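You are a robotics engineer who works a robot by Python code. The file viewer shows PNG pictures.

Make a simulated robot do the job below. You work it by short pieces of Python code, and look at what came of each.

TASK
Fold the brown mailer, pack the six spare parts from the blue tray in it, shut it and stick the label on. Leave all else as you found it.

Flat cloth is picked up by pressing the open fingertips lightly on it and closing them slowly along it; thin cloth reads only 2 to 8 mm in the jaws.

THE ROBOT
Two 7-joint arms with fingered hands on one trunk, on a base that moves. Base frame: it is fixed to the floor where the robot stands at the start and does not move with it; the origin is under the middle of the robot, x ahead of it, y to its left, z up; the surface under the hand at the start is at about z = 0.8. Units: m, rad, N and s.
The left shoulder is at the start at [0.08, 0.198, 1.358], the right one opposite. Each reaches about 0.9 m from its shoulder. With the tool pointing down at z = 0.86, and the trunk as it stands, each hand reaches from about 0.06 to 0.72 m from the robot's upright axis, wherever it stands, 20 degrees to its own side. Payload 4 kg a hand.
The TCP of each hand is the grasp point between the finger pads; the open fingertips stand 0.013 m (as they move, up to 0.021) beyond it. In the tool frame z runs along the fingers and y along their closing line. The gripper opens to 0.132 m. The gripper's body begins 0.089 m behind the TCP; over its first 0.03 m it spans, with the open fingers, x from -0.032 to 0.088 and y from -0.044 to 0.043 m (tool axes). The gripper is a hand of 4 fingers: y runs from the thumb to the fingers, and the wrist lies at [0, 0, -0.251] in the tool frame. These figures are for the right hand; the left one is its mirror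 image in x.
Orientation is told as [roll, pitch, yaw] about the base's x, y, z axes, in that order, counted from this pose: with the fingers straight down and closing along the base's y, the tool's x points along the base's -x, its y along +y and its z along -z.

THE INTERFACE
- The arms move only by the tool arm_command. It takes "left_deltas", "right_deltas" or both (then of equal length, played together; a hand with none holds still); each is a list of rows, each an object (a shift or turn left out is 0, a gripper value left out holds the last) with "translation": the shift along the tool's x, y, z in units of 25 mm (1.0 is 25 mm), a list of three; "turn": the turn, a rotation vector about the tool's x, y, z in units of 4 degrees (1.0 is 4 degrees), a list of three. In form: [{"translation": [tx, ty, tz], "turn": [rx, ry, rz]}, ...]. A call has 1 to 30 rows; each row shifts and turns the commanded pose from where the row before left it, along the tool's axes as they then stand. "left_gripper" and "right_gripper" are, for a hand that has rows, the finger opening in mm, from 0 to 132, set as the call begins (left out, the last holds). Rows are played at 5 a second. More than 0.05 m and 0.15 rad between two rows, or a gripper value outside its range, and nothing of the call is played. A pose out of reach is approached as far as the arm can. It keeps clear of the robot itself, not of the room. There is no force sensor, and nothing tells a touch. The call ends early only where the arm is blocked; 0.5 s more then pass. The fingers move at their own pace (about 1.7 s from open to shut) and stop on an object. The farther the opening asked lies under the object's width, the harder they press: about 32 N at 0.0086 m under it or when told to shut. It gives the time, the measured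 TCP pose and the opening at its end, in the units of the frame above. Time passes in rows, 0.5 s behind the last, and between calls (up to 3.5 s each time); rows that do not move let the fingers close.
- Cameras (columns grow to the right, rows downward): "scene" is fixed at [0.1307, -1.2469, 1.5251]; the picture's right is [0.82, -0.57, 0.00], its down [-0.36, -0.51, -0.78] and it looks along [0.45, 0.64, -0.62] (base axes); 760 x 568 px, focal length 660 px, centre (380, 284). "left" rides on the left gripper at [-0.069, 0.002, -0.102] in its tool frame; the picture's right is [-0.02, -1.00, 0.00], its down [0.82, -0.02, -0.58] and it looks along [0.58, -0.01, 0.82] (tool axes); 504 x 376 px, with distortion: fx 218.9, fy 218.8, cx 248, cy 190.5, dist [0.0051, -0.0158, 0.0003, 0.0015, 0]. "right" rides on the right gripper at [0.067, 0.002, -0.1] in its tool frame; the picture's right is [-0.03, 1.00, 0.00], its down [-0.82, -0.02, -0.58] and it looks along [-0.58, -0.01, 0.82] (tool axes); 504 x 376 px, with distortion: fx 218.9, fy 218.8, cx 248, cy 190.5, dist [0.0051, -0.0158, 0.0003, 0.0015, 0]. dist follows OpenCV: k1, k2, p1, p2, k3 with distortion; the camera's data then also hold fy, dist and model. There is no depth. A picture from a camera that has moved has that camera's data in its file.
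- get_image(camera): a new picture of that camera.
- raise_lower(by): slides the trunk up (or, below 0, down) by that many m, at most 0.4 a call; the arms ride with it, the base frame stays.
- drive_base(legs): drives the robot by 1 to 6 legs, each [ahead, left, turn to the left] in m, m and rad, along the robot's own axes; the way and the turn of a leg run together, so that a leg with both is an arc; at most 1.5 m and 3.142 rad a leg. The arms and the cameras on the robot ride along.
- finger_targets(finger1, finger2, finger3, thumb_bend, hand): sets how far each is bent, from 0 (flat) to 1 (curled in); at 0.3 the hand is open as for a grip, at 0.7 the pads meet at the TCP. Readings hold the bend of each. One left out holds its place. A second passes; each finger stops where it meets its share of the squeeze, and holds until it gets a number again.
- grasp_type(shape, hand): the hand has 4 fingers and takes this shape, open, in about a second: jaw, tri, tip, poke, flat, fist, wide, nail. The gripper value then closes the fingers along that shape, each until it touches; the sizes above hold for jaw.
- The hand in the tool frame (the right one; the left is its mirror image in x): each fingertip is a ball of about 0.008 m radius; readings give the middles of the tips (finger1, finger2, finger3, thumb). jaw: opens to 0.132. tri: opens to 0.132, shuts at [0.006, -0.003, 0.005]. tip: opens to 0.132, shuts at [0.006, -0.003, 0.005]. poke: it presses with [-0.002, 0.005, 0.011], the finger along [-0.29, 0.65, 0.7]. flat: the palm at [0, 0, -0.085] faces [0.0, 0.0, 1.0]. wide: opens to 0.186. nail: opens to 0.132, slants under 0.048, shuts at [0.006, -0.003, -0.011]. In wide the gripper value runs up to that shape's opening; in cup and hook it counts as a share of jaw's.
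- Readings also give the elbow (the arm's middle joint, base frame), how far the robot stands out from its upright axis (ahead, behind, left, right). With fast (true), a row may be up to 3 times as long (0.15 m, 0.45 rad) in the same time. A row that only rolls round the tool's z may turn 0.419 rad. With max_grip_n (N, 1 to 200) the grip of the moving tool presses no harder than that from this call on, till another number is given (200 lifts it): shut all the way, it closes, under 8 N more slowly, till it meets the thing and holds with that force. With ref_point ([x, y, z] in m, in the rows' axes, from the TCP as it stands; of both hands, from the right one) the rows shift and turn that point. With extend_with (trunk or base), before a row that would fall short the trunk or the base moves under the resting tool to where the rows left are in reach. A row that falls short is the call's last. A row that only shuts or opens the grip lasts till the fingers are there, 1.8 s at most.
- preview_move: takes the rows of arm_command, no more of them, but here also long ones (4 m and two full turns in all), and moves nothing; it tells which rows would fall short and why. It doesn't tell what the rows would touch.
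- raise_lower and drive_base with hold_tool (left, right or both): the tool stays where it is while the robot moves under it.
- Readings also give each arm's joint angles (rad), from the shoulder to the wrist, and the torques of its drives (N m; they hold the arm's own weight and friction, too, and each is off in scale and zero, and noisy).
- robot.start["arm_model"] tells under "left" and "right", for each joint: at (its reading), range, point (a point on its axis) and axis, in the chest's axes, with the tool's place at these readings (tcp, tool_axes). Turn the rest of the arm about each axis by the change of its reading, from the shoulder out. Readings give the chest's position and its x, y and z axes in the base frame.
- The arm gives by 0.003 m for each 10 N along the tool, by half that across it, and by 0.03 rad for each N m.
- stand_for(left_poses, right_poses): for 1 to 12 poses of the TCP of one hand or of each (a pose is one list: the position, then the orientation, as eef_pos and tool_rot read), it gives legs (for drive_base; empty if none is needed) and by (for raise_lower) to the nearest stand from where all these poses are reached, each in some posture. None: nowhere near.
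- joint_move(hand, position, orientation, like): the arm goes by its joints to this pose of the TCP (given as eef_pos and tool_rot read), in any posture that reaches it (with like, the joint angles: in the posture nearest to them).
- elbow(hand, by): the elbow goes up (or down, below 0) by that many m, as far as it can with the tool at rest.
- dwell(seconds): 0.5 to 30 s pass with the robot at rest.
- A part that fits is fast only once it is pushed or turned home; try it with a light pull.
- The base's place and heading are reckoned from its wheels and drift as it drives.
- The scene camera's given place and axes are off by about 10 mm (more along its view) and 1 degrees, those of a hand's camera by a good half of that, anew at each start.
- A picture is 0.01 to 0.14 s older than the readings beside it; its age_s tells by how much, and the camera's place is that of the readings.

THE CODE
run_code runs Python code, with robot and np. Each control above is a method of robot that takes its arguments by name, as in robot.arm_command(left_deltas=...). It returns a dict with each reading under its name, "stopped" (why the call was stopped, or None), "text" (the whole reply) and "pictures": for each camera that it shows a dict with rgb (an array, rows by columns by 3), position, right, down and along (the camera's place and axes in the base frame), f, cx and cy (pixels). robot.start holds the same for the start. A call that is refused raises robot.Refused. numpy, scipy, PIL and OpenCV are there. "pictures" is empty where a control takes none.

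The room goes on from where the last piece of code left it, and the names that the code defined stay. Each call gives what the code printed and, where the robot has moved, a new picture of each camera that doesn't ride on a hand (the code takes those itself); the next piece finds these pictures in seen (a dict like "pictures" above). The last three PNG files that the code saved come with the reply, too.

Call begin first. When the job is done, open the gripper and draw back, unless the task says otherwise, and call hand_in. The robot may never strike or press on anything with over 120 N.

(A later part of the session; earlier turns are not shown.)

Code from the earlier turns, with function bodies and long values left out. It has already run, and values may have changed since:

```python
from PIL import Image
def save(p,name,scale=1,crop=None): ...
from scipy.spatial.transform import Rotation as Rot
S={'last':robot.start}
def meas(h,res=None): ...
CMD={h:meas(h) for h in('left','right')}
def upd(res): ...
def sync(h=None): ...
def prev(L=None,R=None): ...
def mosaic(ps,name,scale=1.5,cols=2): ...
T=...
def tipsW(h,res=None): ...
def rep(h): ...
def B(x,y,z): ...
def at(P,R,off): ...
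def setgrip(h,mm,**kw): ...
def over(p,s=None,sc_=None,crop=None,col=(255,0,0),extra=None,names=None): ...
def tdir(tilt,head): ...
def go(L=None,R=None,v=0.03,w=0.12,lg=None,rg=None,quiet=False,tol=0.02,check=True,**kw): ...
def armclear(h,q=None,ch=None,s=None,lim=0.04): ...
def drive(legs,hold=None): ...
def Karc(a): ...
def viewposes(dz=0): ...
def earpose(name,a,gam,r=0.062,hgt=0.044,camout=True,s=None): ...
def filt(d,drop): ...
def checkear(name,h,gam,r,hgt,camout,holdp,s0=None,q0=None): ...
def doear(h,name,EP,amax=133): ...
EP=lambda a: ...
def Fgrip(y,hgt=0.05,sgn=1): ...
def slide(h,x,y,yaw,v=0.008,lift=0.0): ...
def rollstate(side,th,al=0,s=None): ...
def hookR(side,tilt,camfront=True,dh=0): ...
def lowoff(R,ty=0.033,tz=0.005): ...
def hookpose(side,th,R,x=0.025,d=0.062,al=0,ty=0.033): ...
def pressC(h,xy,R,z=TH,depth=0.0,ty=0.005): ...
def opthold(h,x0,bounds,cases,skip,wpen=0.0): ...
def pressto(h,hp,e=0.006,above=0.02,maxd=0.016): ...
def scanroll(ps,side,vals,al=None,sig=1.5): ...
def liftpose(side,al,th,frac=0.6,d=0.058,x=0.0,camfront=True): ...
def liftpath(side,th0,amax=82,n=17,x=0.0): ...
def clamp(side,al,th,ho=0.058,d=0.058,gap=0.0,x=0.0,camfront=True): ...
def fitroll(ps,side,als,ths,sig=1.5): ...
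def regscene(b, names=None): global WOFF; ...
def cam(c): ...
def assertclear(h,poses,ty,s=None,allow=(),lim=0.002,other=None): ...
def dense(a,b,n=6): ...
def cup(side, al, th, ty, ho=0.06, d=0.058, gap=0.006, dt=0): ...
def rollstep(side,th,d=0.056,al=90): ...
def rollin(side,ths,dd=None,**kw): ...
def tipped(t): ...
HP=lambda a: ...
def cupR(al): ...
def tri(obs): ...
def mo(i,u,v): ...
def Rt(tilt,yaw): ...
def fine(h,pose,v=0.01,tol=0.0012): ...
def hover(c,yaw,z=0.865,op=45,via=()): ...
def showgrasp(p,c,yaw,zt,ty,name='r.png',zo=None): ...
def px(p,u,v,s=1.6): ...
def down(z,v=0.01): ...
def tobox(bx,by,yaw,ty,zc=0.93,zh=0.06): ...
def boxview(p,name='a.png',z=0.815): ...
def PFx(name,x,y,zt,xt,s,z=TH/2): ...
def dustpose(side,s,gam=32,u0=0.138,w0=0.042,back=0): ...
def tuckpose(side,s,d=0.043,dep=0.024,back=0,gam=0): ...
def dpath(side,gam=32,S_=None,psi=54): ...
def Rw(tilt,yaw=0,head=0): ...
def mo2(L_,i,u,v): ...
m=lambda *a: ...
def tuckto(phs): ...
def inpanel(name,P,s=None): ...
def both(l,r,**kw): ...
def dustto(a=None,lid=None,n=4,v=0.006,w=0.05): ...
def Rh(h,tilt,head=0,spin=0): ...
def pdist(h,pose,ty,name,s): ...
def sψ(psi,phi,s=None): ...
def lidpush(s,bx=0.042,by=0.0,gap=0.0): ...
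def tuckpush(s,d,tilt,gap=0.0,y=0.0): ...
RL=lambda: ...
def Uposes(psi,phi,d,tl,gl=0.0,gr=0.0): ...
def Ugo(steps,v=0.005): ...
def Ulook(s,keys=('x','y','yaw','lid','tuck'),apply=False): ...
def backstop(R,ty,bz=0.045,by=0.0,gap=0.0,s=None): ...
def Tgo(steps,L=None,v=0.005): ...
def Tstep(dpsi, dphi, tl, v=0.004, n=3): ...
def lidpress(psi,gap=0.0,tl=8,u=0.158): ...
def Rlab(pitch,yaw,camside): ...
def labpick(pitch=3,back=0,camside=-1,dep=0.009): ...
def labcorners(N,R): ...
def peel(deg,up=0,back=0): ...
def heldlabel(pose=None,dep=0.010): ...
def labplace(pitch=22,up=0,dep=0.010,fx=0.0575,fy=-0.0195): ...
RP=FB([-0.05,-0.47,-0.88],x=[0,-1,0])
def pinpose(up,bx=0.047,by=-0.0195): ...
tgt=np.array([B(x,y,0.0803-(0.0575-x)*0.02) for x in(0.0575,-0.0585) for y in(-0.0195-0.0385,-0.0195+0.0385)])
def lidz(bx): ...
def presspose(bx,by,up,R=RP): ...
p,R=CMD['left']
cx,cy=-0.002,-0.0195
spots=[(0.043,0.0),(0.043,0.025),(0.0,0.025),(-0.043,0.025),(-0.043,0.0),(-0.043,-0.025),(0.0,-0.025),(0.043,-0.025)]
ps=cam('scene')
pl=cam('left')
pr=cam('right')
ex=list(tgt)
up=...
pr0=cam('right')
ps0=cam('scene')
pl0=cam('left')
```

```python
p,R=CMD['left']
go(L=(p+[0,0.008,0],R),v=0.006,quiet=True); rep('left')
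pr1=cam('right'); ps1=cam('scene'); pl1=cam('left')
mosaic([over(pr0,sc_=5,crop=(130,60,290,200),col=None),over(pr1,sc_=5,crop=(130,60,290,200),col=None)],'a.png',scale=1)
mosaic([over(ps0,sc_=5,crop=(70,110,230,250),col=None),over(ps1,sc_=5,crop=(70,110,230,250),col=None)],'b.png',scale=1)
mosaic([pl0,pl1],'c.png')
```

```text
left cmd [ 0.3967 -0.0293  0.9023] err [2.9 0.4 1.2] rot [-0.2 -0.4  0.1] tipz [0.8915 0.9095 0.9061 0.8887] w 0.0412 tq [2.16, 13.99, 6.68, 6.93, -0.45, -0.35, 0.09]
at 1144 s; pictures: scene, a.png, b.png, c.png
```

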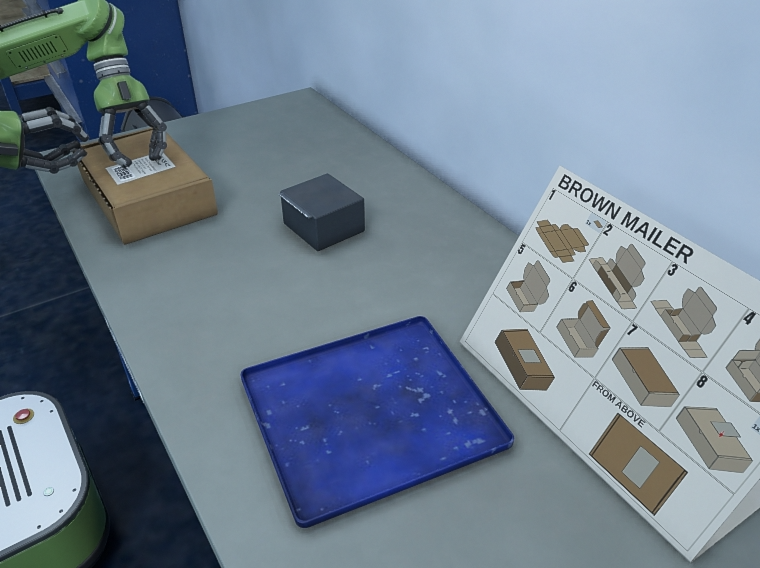

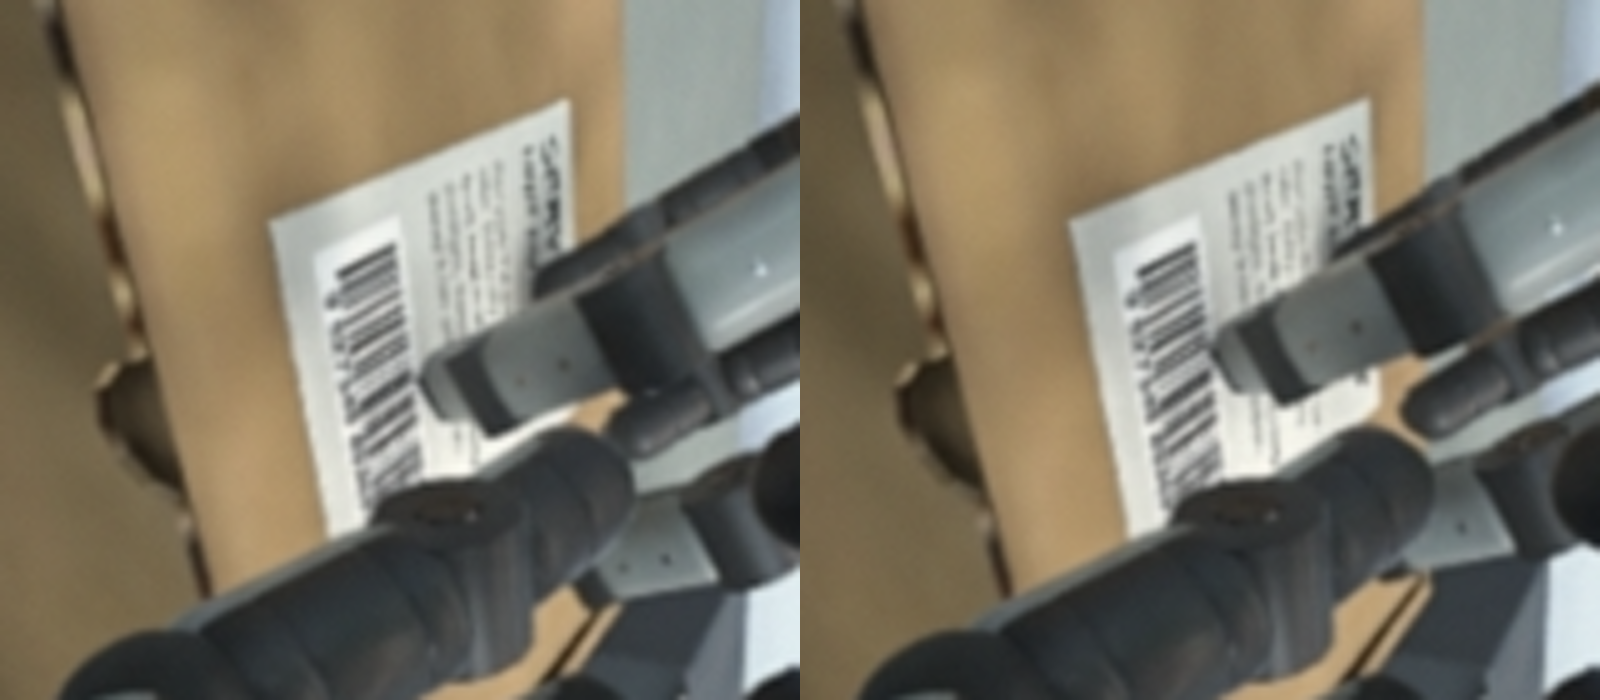

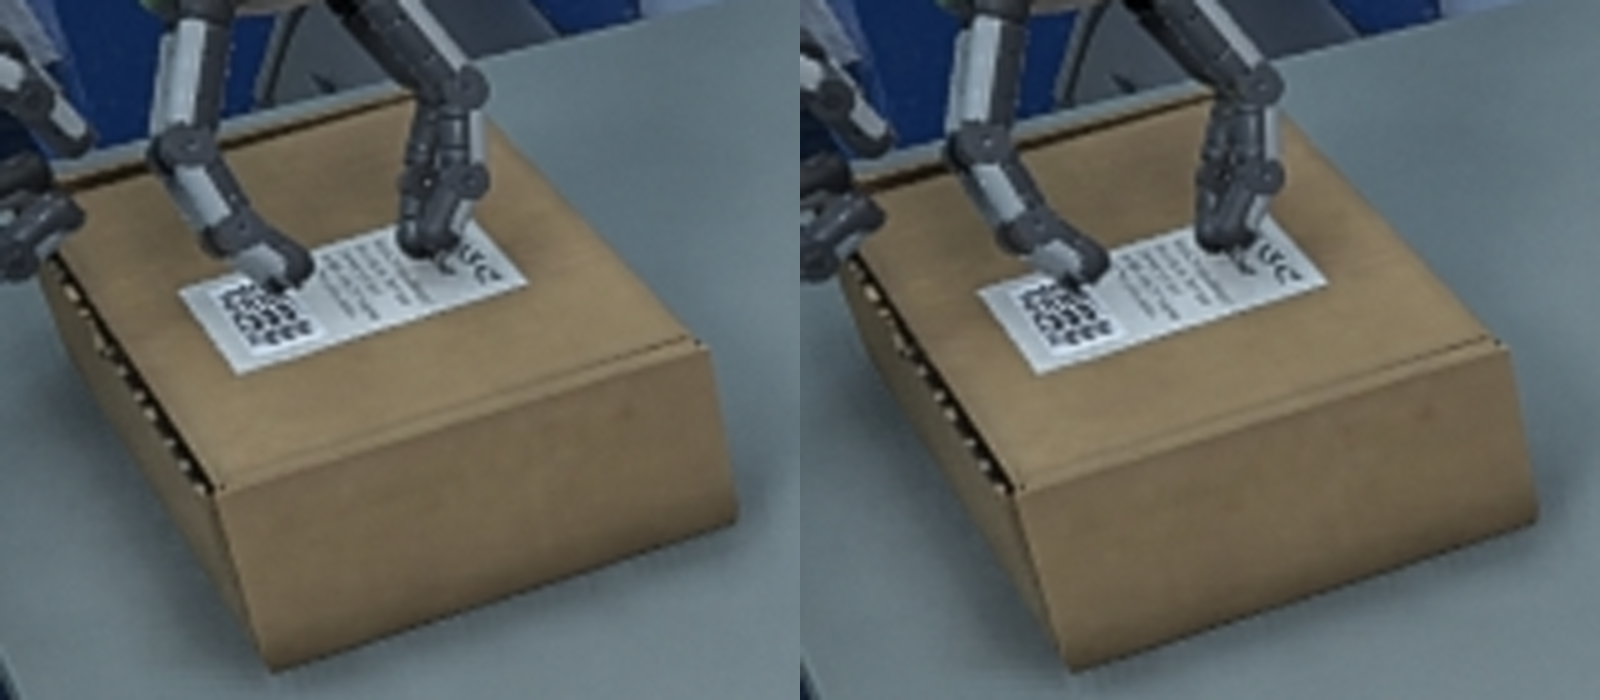

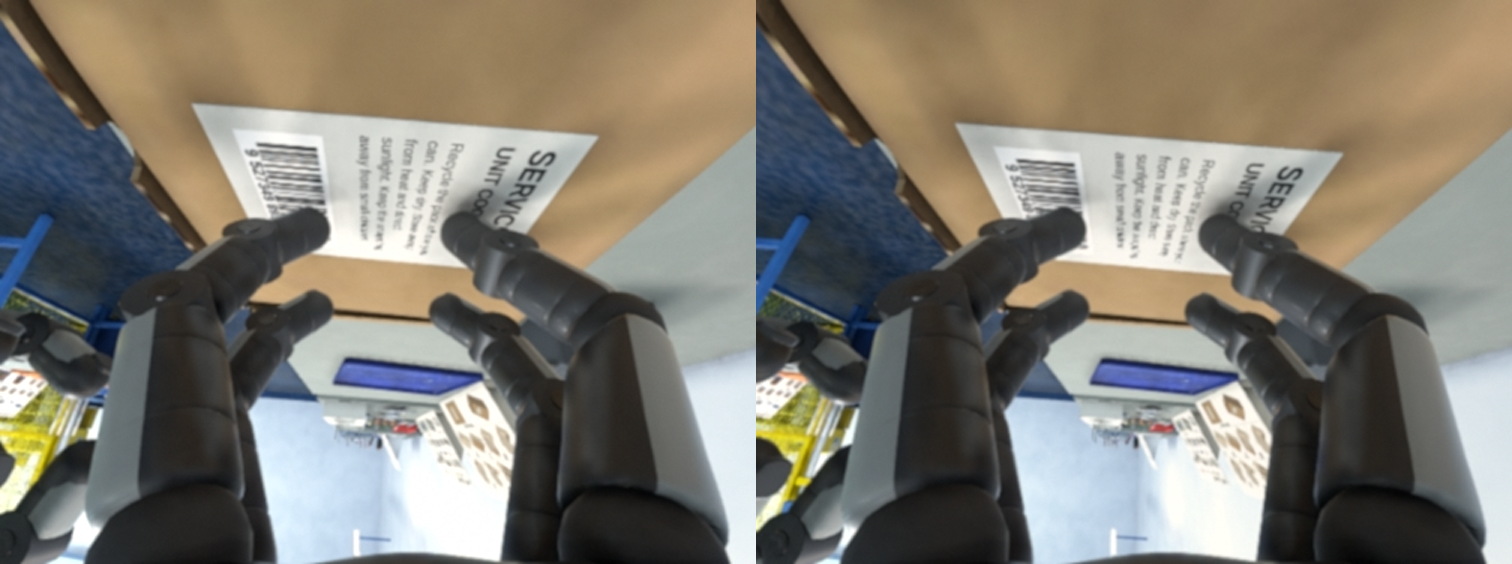

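```python
p,R=CMD['left']
go(L=(p+[0,0,0.04],R),v=0.03,quiet=True)
p,R=CMD['right']
go(R=[(p+[0.0,-0.02,0.04],R),(p+[0.03,-0.20,0.08],R)],v=0.06,quiet=True); rep('right'); print(S['last']['right_joint angles'])
setgrip('left',120); upd(robot.dwell(seconds=1.0))
T=np.array(S['last']['left_fingertips']); print(T)
def rubpose(bx,by,up): return at(B(bx,by,lidz(bx)+0.008+up),RP,T[3])
go(L=rubpose(cx,cy,0.02),v=0.04,quiet=True); rep('left'); print(tipsW('left'))
ps=cam('scene'); pl=cam('left')
Image.fromarray(over(ps,sc_=4,crop=(0,70,252,260),col=None)).save('a.png')
Image.fromarray(over(pl,col=None)).save('b.png')
```

```text
Traceback (most recent call last):
  File "code202", line 4, in <module>
    go(R=[(p+[0.0,-0.02,0.04],R),(p+[0.03,-0.20,0.08],R)],v=0.06,quiet=True); rep('right'); print(S['last']['right_joint angles'])
    ~~^^^^^^^^^^^^^^^^^^^^^^^^^^^^^^^^^^^^^^^^^^^^^^^^^^^^^^^^^^^^^^^^^^^^^^
  File "code49", line 12, in go
    if 'every row is in reach' not in t: raise Short('preview: '+t[:500])
                                         ^^^^^^^^^^^^^^^^^^^^^^^^^^^^^^^^
Short: preview: right hand would fall short: row 5 (row 5: the arm would meet the robot's body; short by 0.012 m and 0.0 rad; the last pose is in reach with the trunk moved by -0.1 m; with extend_with the robot looks for a place from which the rows are in reach)
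right fingertips at the last pose, as now bent (base frame): [[0.342, -0.204, 1.053], [0.341, -0.24, 1.053], [0.331, -0.24, 1.026], [0.33, -0.203, 1.026]]
at 1145 s; pictures: scene
```

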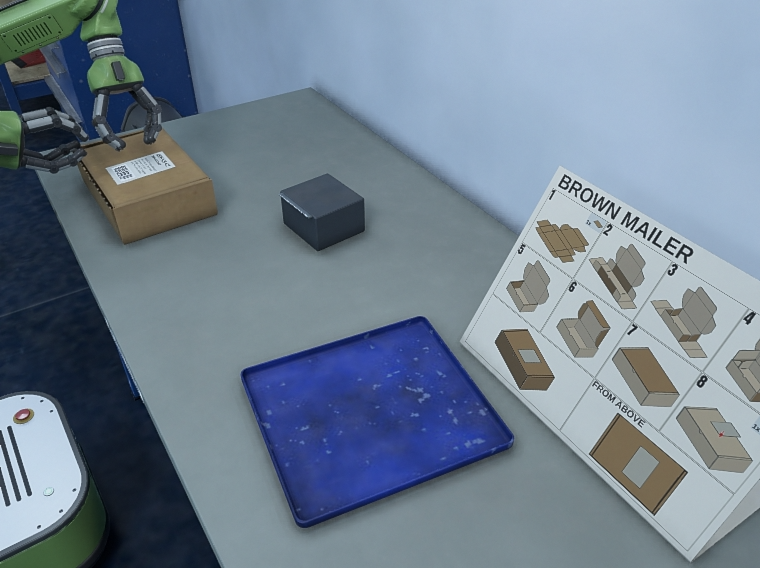

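```python
p,R=CMD['right']; print(p,S['last']['right_joint angles'],S['last']['right_elbow'],S['last']['chest position'])
for name,path in dict(a=[(p+[0.02,-0.06,0.0],R),(p+[0.05,-0.20,0.03],R)],
                      b=[(p+[0.03,-0.04,0.005],R),(p+[0.08,-0.20,0.06],R)],
                      c=[(p+[0.02,-0.06,0.005],Rot.from_euler('z',10,degrees=True).as_matrix()@R),(p+[0.05,-0.22,0.06],Rot.from_euler('z',15,degrees=True).as_matrix()@R)]).items():
    print(name); prev(R=path)
```

```text
[ 0.29930767 -0.02150412  0.95231345] [-1.021, -0.88, 0.911, 1.749, -0.651, -1.381, 1.538] [-0.0964, -0.2791, 1.0203] [-0.1297, -0.0084, 1.2926]
a
right hand would fall short: row 2 (row 2: the arm would meet the robot's body; short by 0.011 m and 0.0 rad; the last pose is in reach with the trunk moved by 0.05 m; with extend_with the robot looks for a place from which the rows are in reach)
right fingertips at the last pose, as now bent (base frame): [[0.362, -0.204, 1.003], [0.362, -0.24, 1.003], [0.351, -0.24, 0.976], [0.35, -0.203, 0.976]]
b
every row is in reach
right fingertips at the last pose, as now bent (base frame): [[0.392, -0.204, 1.033], [0.392, -0.24, 1.033], [0.381, -0.24, 1.006], [0.38, -0.203, 1.006]]
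c
right hand would fall short: row 2 (row 2: the arm would meet the robot's body; short by 0.087 m and 0.035 rad; another posture of the arm reaches the last pose; with extend_with the robot looks for a place from which the rows are in reach)
right fingertips at the last pose, as now bent (base frame): [[0.357, -0.221, 1.033], [0.366, -0.256, 1.033], [0.355, -0.259, 1.006], [0.345, -0.223, 1.006]]
at 1145 s; pictures: scene
```

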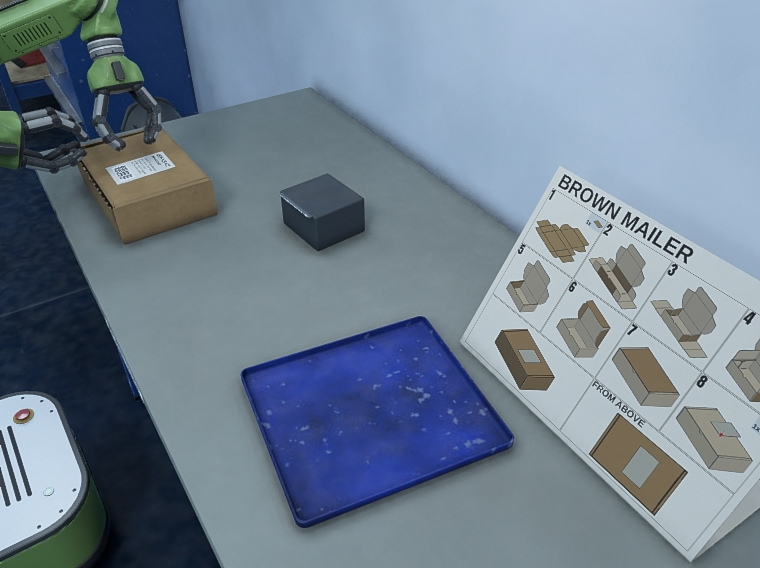

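```python
pl_,Rl_=CMD['left']
go(L=(pl_+[0.05,0.07,0.04],Rl_),v=0.06,quiet=True)
p,R=CMD['right']
go(R=[(p+[0.035,-0.035,0.005],R),(p+[0.09,-0.22,0.06],R)],v=0.05,quiet=True); rep('right'); print(S['last']['right_joint angles'])
setgrip('left',120); upd(robot.dwell(seconds=1.0))
T=np.array(S['last']['left_fingertips']); print(T)
def rubpose(bx,by,up): return at(B(bx,by,lidz(bx)+0.008+up),RP,T[3])
print(rubpose(cx,cy,0.02)[0], (T@RP.T+rubpose(cx,cy,0.0)[0]))
ps=cam('scene'); pl=cam('left')
Image.fromarray(over(ps,sc_=3,crop=(0,20,330,260),col=None)).save('a.png')
Image.fromarray(over(pl,col=None)).save('b.png')
```

```text
STOPPED: stopped in row 6 (right hand): the arm was blocked (arm near the robot's body); the commanded pose is now the measured one
["stopped in row 6 (right hand): the arm was blocked (arm near the robot's body); the commanded pose is now the measured one"]
left [0.4463 0.0412 0.9817] rpy [ 3.6 28.1 91.7] err mm [-0.4  0.5 -0.6] deg [-0.1 -0.1  0.2] grip 0.0388 q [-0.06  0.24  1.35  0.28  1.38 -2.34 -2.05]
right [ 0.3735 -0.1981  0.9999] rpy [ 68.    0.3 -90.1] err mm [-15.8  43.4 -12.4] deg [0.3 0.  0. ] grip 0.014 q [-0.04 -1.03  1.03  1.92  0.17 -0.86  0.28]
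Traceback (most recent call last):
  File "code204", line 4, in <module>
    go(R=[(p+[0.035,-0.035,0.005],R),(p+[0.09,-0.22,0.06],R)],v=0.05,quiet=True); rep('right'); print(S['last']['right_joint angles'])
    ~~^^^^^^^^^^^^^^^^^^^^^^^^^^^^^^^^^^^^^^^^^^^^^^^^^^^^^^^^^^^^^^^^^^^^^^^^^^
  File "code49", line 23, in go
    raise Short('ended short %s'%bad)
Short: ended short ['right']
at 1148 s; pictures: scene
```

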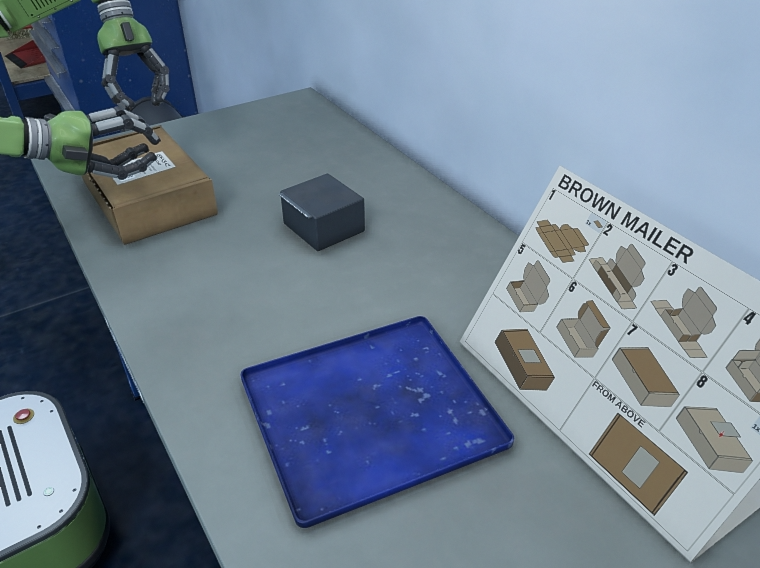

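```python
sync()
p,R=CMD['right']
go(R=(p+[0.07,0.0,0.0],R),v=0.04,quiet=True); rep('right'); print(S['last']['right_joint angles'])
setgrip('left',120); upd(robot.dwell(seconds=1.0))
T=np.array(S['last']['left_fingertips']); print(T)
def rubpose(bx,by,up): return at(B(bx,by,lidz(bx)+0.008+up),RP,T[3])
print(rubpose(cx,cy,0.02)[0], (T@RP.T+rubpose(cx,cy,0.0)[0]))
ps=cam('scene'); pl=cam('left')
Image.fromarray(over(ps,sc_=3,crop=(0,20,330,260),col=None)).save('a.png')
Image.fromarray(over(pl,col=None)).save('b.png')
```

```text
right cmd [ 0.4435 -0.1981  0.9999] err [ 2.3  0.6 -1.9] rot [-0.2 -0.1 -0.1] tipz [1.0183 1.0195 0.9908 0.9916] w 0.014 tq [-0.45, 4.51, 13.85, 9.58, 0.07, 0.72, -0.02]
[-0.026, -0.784, 1.082, 1.665, 0.199, -0.904, 0.283]
left 0.1197 [[-0.0184, 0.0685, 0.0055], [0.0182, 0.068, 0.0046], [0.0174, -0.0679, 0.0063], [-0.0177, -0.0679, 0.0057]]
[[-0.0184  0.0685  0.0055]
 [ 0.0182  0.068   0.0046]
 [ 0.0174 -0.0679  0.0063]
 [-0.0177 -0.0679  0.0057]]
[ 0.32897831 -0.03632212  0.92429802] [[ 0.25985714 -0.02249808  0.89469488]
 [ 0.26129718 -0.05437387  0.91265261]
 [ 0.39687122 -0.05481277  0.90307   ]
 [ 0.39604393 -0.02355635  0.88711   ]]
at 1153 s; pictures: scene, a.png, b.png
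```

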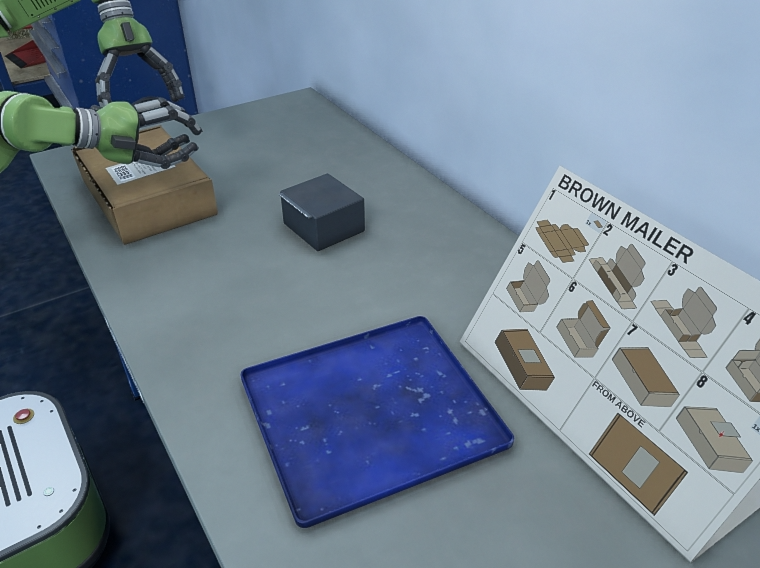

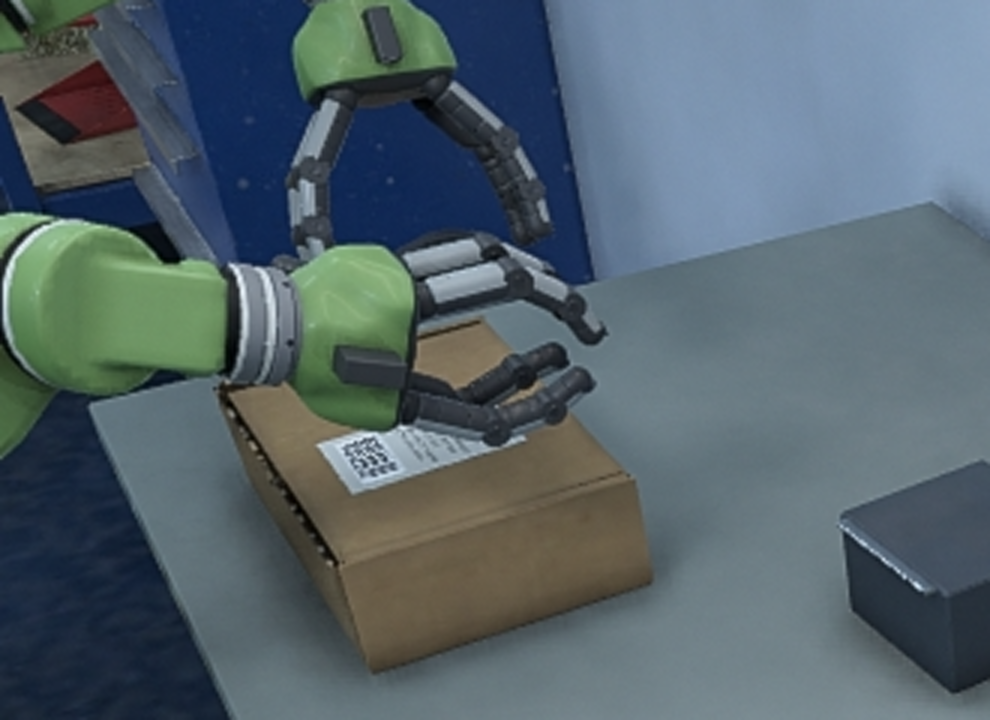

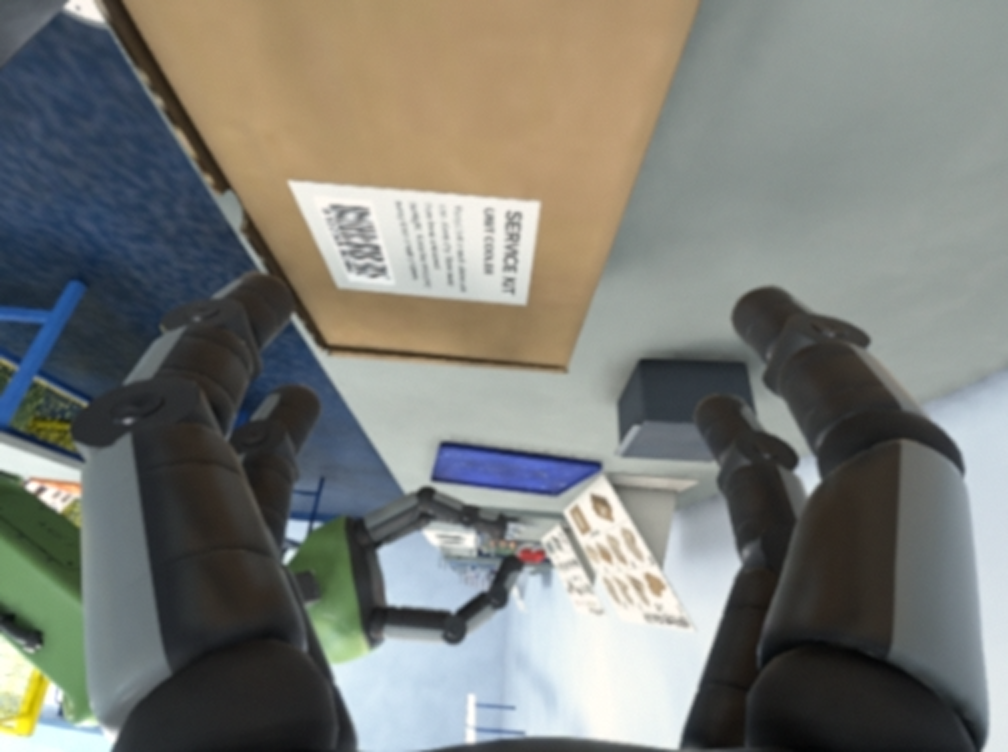

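```python
sync('left')
go(L=[rubpose(cx+0.01,cy,0.05),rubpose(cx+0.01,cy,0.01)],v=0.05,quiet=True); rep('left')
for up in (0.005,0.003,0.001,-0.001,-0.003):
    go(L=rubpose(cx+0.01,cy,up),v=0.01,quiet=True); rep('left')
    if S['last']['left_joint torques'][3]<8.4: break
pl0=cam('left'); ps0=cam('scene')
p,R=CMD['left']
go(L=(p+[0,0.008,0],R),v=0.006,quiet=True); rep('left')
pl1=cam('left'); ps1=cam('scene')
mosaic([over(ps0,sc_=5,crop=(70,110,230,250),col=None),over(ps1,sc_=5,crop=(70,110,230,250),col=None)],'b.png',scale=1)
mosaic([pl0,pl1],'c.png',scale=2)
```

```text
left cmd [ 0.339  -0.0363  0.9145] err [-1.3 -1.1  2.7] rot [-0.1 -0.   0.2] tipz [0.9075 0.9256 0.916  0.9   ] w 0.1197 tq [0.91, 13.3, 8.17, 9.2, 0.32, 0.08, 0.07]
left cmd [ 0.339  -0.0363  0.9095] err [-0.1  0.5  1.7] rot [-0.1 -0.   0.2] tipz [0.9015 0.9196 0.91   0.894 ] w 0.1197 tq [1.7, 13.58, 8.23, 9.61, 0.17, 0.24, 0.02]
left cmd [ 0.339  -0.0363  0.9075] err [-0.6 -0.3  0.2] rot [ 0.1 -0.   0.2] tipz [0.8981 0.916  0.9065 0.8905] w 0.1197 tq [1.49, 13.43, 8.18, 9.33, 0.28, 0.16, 0.03]
left cmd [ 0.339  -0.0363  0.9055] err [-0.3  0.8 -0.7] rot [0.  0.  0.1] tipz [0.8952 0.9132 0.9035 0.8876] w 0.1197 tq [0.8, 13.85, 8.02, 9.35, 0.27, 0.23, -0.04]
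left cmd [ 0.339  -0.0363  0.9035] err [-0.1  1.3  0.4] rot [ 0.1 -0.5  0.2] tipz [0.8937 0.9117 0.9032 0.8885] w 0.1197 tq [0.31, 11.42, 7.42, 7.92, 0.04, 0.09, 0.07]
left cmd [ 0.339  -0.0283  0.9035] err [ 0.7 -0.4  2.5] rot [ 0.  -0.6  0.2] tipz [0.8957 0.9136 0.9055 0.8892] w 0.1207 tq [2.34, 10.29, 6.6, 7.1, -0.42, -0.13, 0.09]
at 1158 s; pictures: scene, b.png
```

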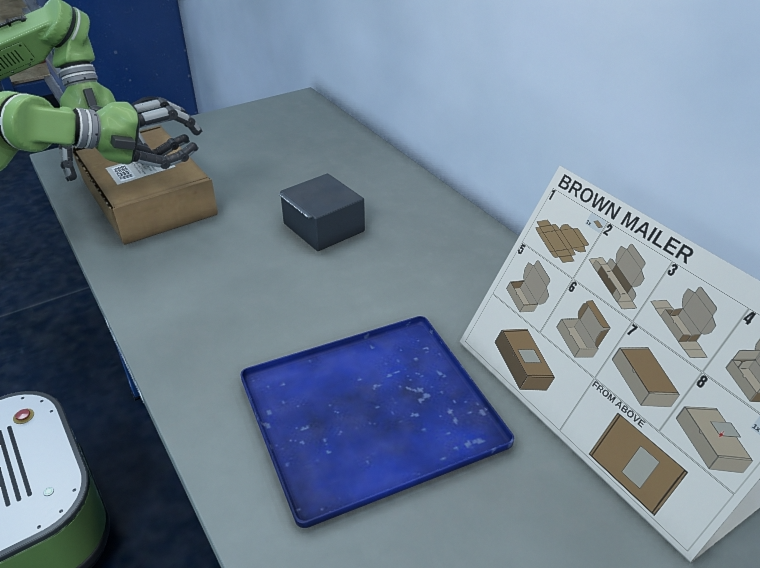

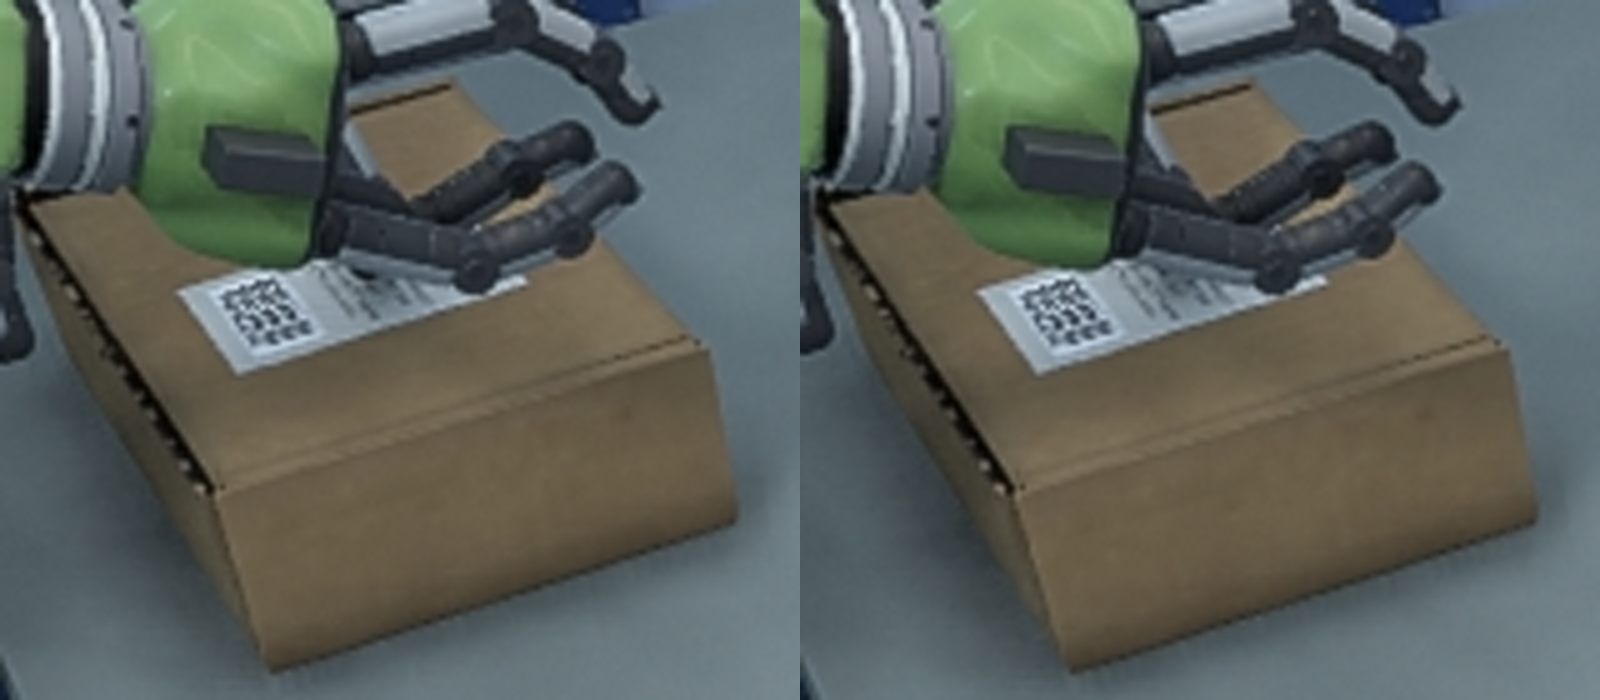

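```python
p,R=CMD['left']
go(L=(p+[0,0,0.05],R),v=0.03,quiet=True)
RP2=Rot.from_euler('y',-32,degrees=True).as_matrix()@RP
print(RP2)
def rub2(bx,by,up): return at(B(bx,by,lidz(bx)+0.008+up),RP2,T[3])
print(T@RP2.T+rub2(cx-0.03,cy,0.0)[0], B(-0.09,0,0.08))
path=[rub2(cx-0.03,cy,0.08),rub2(cx-0.03,cy,0.01)]
prev(L=path)
```

```text
[[-0.22820373 -0.87674035  0.42337858]
 [-0.88245553  0.00254012 -0.47038898]
 [ 0.41133357 -0.48095729 -0.77426403]]
[[ 0.24653171 -0.02242175  0.82077435]
 [ 0.23823678 -0.05429754  0.83676647]
 [ 0.3582881  -0.05473644  0.90048325]
 [ 0.36604402 -0.02348002  0.88651   ]] [ 0.30809382 -0.00383252  0.88      ]
every row is in reach
left fingertips at the last pose, as now bent (base frame): [[0.246, -0.023, 0.831], [0.238, -0.055, 0.845], [0.358, -0.056, 0.91], [0.366, -0.023, 0.896]]
at 1159 s; pictures: scene
```

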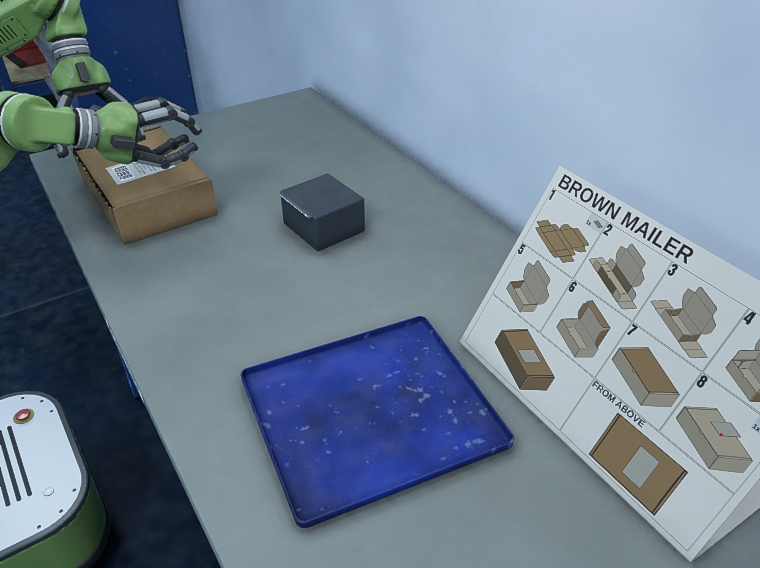

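```python
R0=np.array([[0,-1,0],[-1,0,0],[0,0,-1.]])
RP2=Rot.from_euler('y',-25,degrees=True).as_matrix()@Rot.from_euler('x',-16,degrees=True).as_matrix()@R0
print(RP2)
P0=rub2(cx-0.03,cy,0.0)[0]
print(T@RP2.T+P0, 'cam',P0+RP2@np.array([-0.069,0.002,-0.102]),'wrist',P0+RP2@np.array([0,0,-0.251]))
print('right cam',meas('right')[0]+meas('right')[1]@np.array([0.067,0.002,-0.1]),'wrist',meas('right')[0]+meas('right')[1]@np.array([0,0,-0.251]))
path=[rub2(cx-0.03,cy,0.08),rub2(cx-0.03,cy,0.012)]
t=prev(L=path)
if 'every row' in t and RP2[2,0]>0:
    go(L=path,v=0.05,w=0.2,quiet=True); rep('left')
    ps=cam('scene'); pl=cam('left')
    Image.fromarray(over(ps,sc_=3,crop=(0,20,330,260),col=None)).save('a.png')
    Image.fromarray(over(pl,col=None)).save('b.png')
```

```text
[[-0.11648938 -0.90630779  0.40624675]
 [-0.9612617   0.         -0.27563736]
 [ 0.24981228 -0.42261826 -0.87119896]]
[[ 0.24242393 -0.02275201  0.82886424]
 [ 0.23824795 -0.05768611  0.83900276]
 [ 0.36219899 -0.05738569  0.89475569]
 [ 0.36604402 -0.02348002  0.88651   ]] cam [0.26491624 0.05551885 0.93798174] wrist [0.19816032 0.03026176 1.08587267]
right cam [ 0.35433864 -0.13032388  1.03599965] wrist [ 0.21336059 -0.19703633  1.09048485]
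every row is in reach
left fingertips at the last pose, as now bent (base frame): [[0.242, -0.024, 0.841], [0.238, -0.058, 0.85], [0.362, -0.059, 0.907], [0.366, -0.023, 0.898]]
Traceback (most recent call last):
  File "code208", line 10, in <module>
    go(L=path,v=0.05,w=0.2,quiet=True); rep('left')
    ~~^^^^^^^^^^^^^^^^^^^^^^^^^^^^^^^^
  File "code49", line 16, in go
    res=upd(robot.arm_command(**a))
            ~~~~~~~~~~~~~~~~~^^^^^
Refused: row 1 steps farther than a row can; nothing moved
at 1159 s; pictures: scene
```

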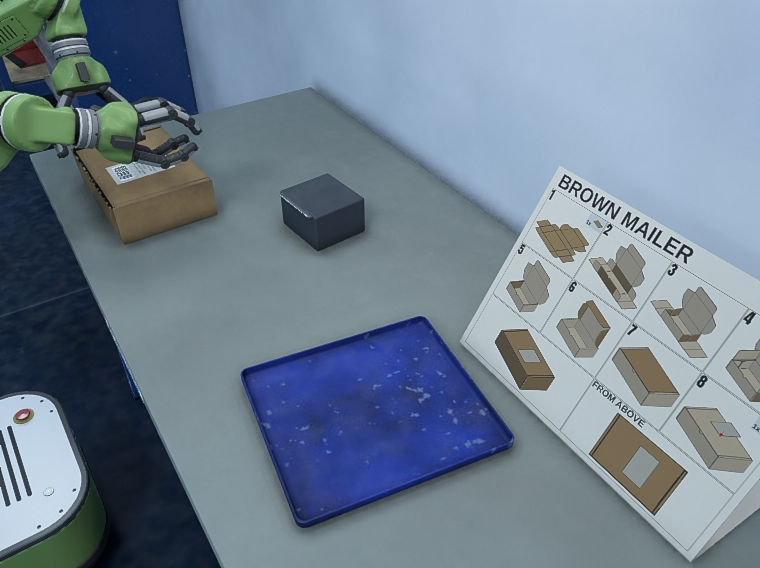

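```python
go(L=path,v=0.02,w=0.06,quiet=True); rep('left')
ps=cam('scene'); pl=cam('left')
Image.fromarray(over(ps,sc_=3,crop=(0,20,330,260),col=None)).save('a.png')
Image.fromarray(over(pl,col=None)).save('b.png')
```

```text
left cmd [ 0.3001 -0.0389  0.8792] err [-2.9 -0.3 -0.6] rot [-0.   0.  -0.3] tipz [0.8403 0.8505 0.9061 0.8971] w 0.1206 tq [0.47, 5.96, 6.61, 9.85, -0.21, 0.27, 0.03]
at 1162 s; pictures: scene, a.png, b.png
```

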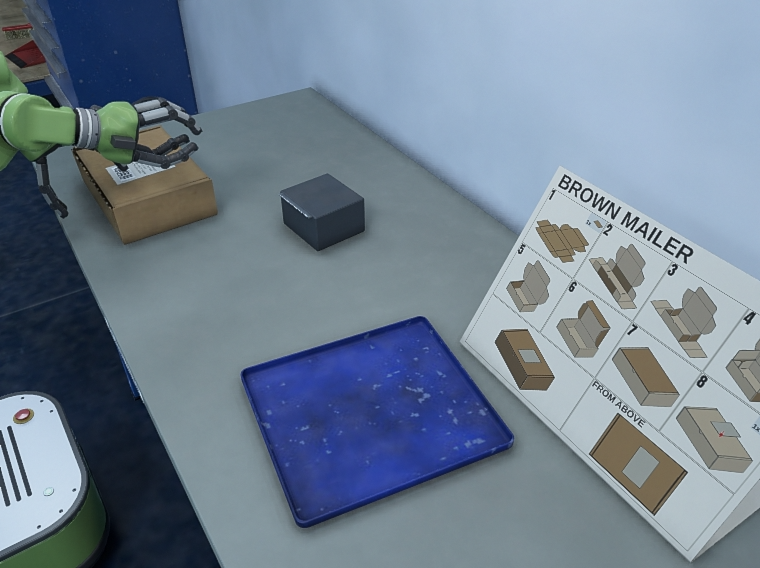

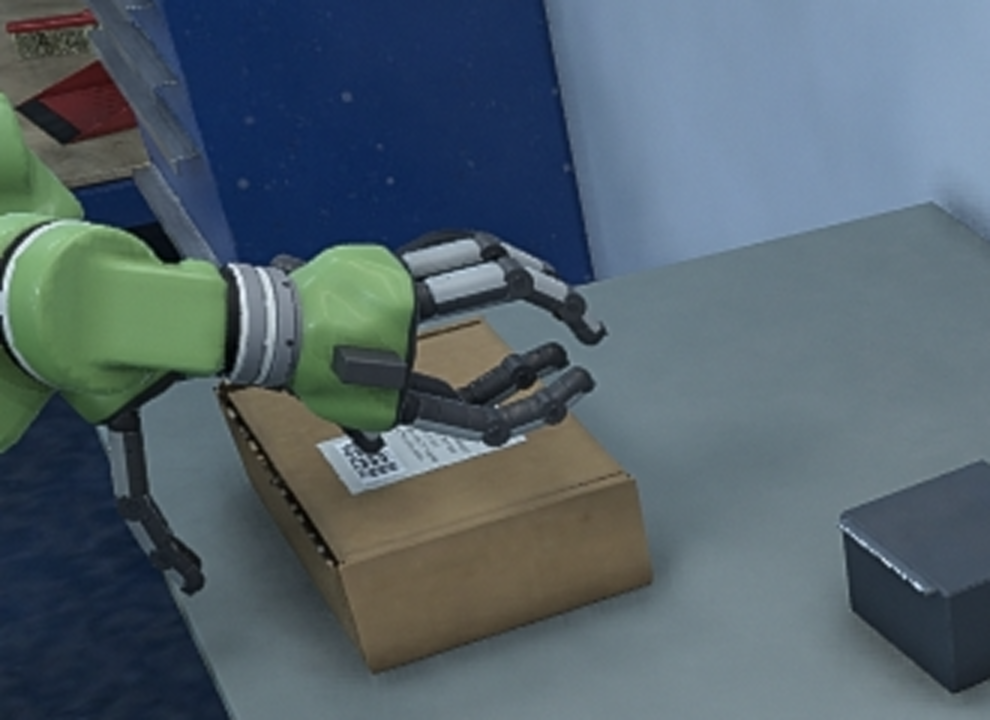

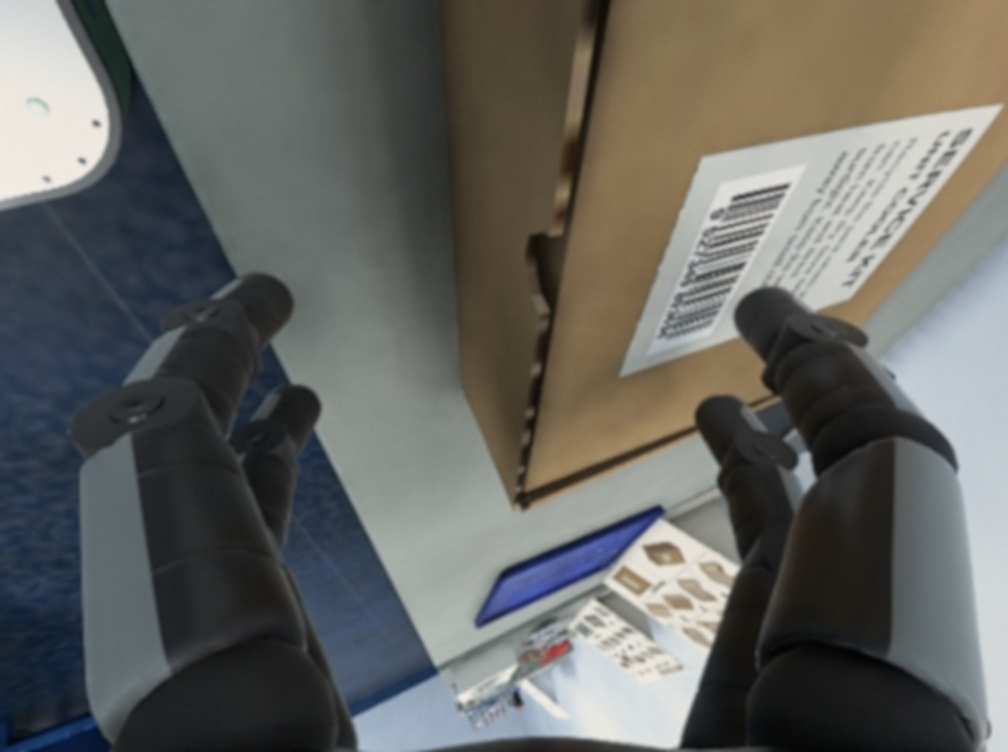

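```python
for up in (0.004,0.002,0.0,-0.0015,-0.003,-0.0045):
    go(L=rub2(cx-0.03,cy,up),v=0.004,quiet=True); rep('left')
    if S['last']['left_joint torques'][3]<8.6: break
pl0=cam('left'); ps0=cam('scene')
p,R=CMD['left']
go(L=(p+[0,0.009,0],R),v=0.002,quiet=True); rep('left')
pl1=cam('left'); ps1=cam('scene')
mosaic([over(ps0,sc_=5,crop=(70,110,230,250),col=None),over(ps1,sc_=5,crop=(70,110,230,250),col=None)],'b.png',scale=1)
mosaic([pl0,pl1],'c.png',scale=1.7)
```

```text
left cmd [ 0.3001 -0.0389  0.8712] err [-2.3  0.  -1.2] rot [-0.   0.  -0.1] tipz [0.8317 0.8419 0.8975 0.8885] w 0.1206 tq [1.7, 7.28, 6.9, 8.98, -0.07, 0.13, -0.02]
left cmd [ 0.3001 -0.0389  0.8692] err [-0.3  0.4 -0.2] rot [-0.   0.  -0.1] tipz [0.8307 0.8409 0.8965 0.8875] w 0.1206 tq [1.21, 6.63, 6.85, 9.34, -0.21, 0.21, 0.0]
left cmd [ 0.3001 -0.0389  0.8672] err [-0.1 -0.7 -1. ] rot [ 0.1  0.  -0.1] tipz [0.8279 0.838  0.8937 0.8847] w 0.1206 tq [0.31, 6.2, 6.74, 9.63, -0.15, 0.23, 0.03]
left cmd [ 0.3001 -0.0389  0.8657] err [-0.3 -1.3 -0.1] rot [ 0.1  0.  -0.1] tipz [0.8273 0.8374 0.8931 0.8841] w 0.1206 tq [1.11, 6.66, 6.59, 9.32, -0.21, 0.27, -0.03]
left cmd [ 0.3001 -0.0389  0.8642] err [ 0.2 -0.8 -0.8] rot [ 0.1 -0.1 -0.1] tipz [0.825  0.835  0.8911 0.8848] w 0.1194 tq [1.5, 6.34, 5.97, 8.46, -0.06, 0.02, 0.03]
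left cmd [ 0.3001 -0.0299  0.8642] err [-1.1 -1.6  1.1] rot [ 0.1 -0.2 -0.2] tipz [0.8267 0.8368 0.8931 0.8852] w 0.1202 tq [2.33, 4.11, 5.58, 8.07, -0.23, -0.23, 0.08]
at 1166 s; pictures: scene, b.png, c.png
```

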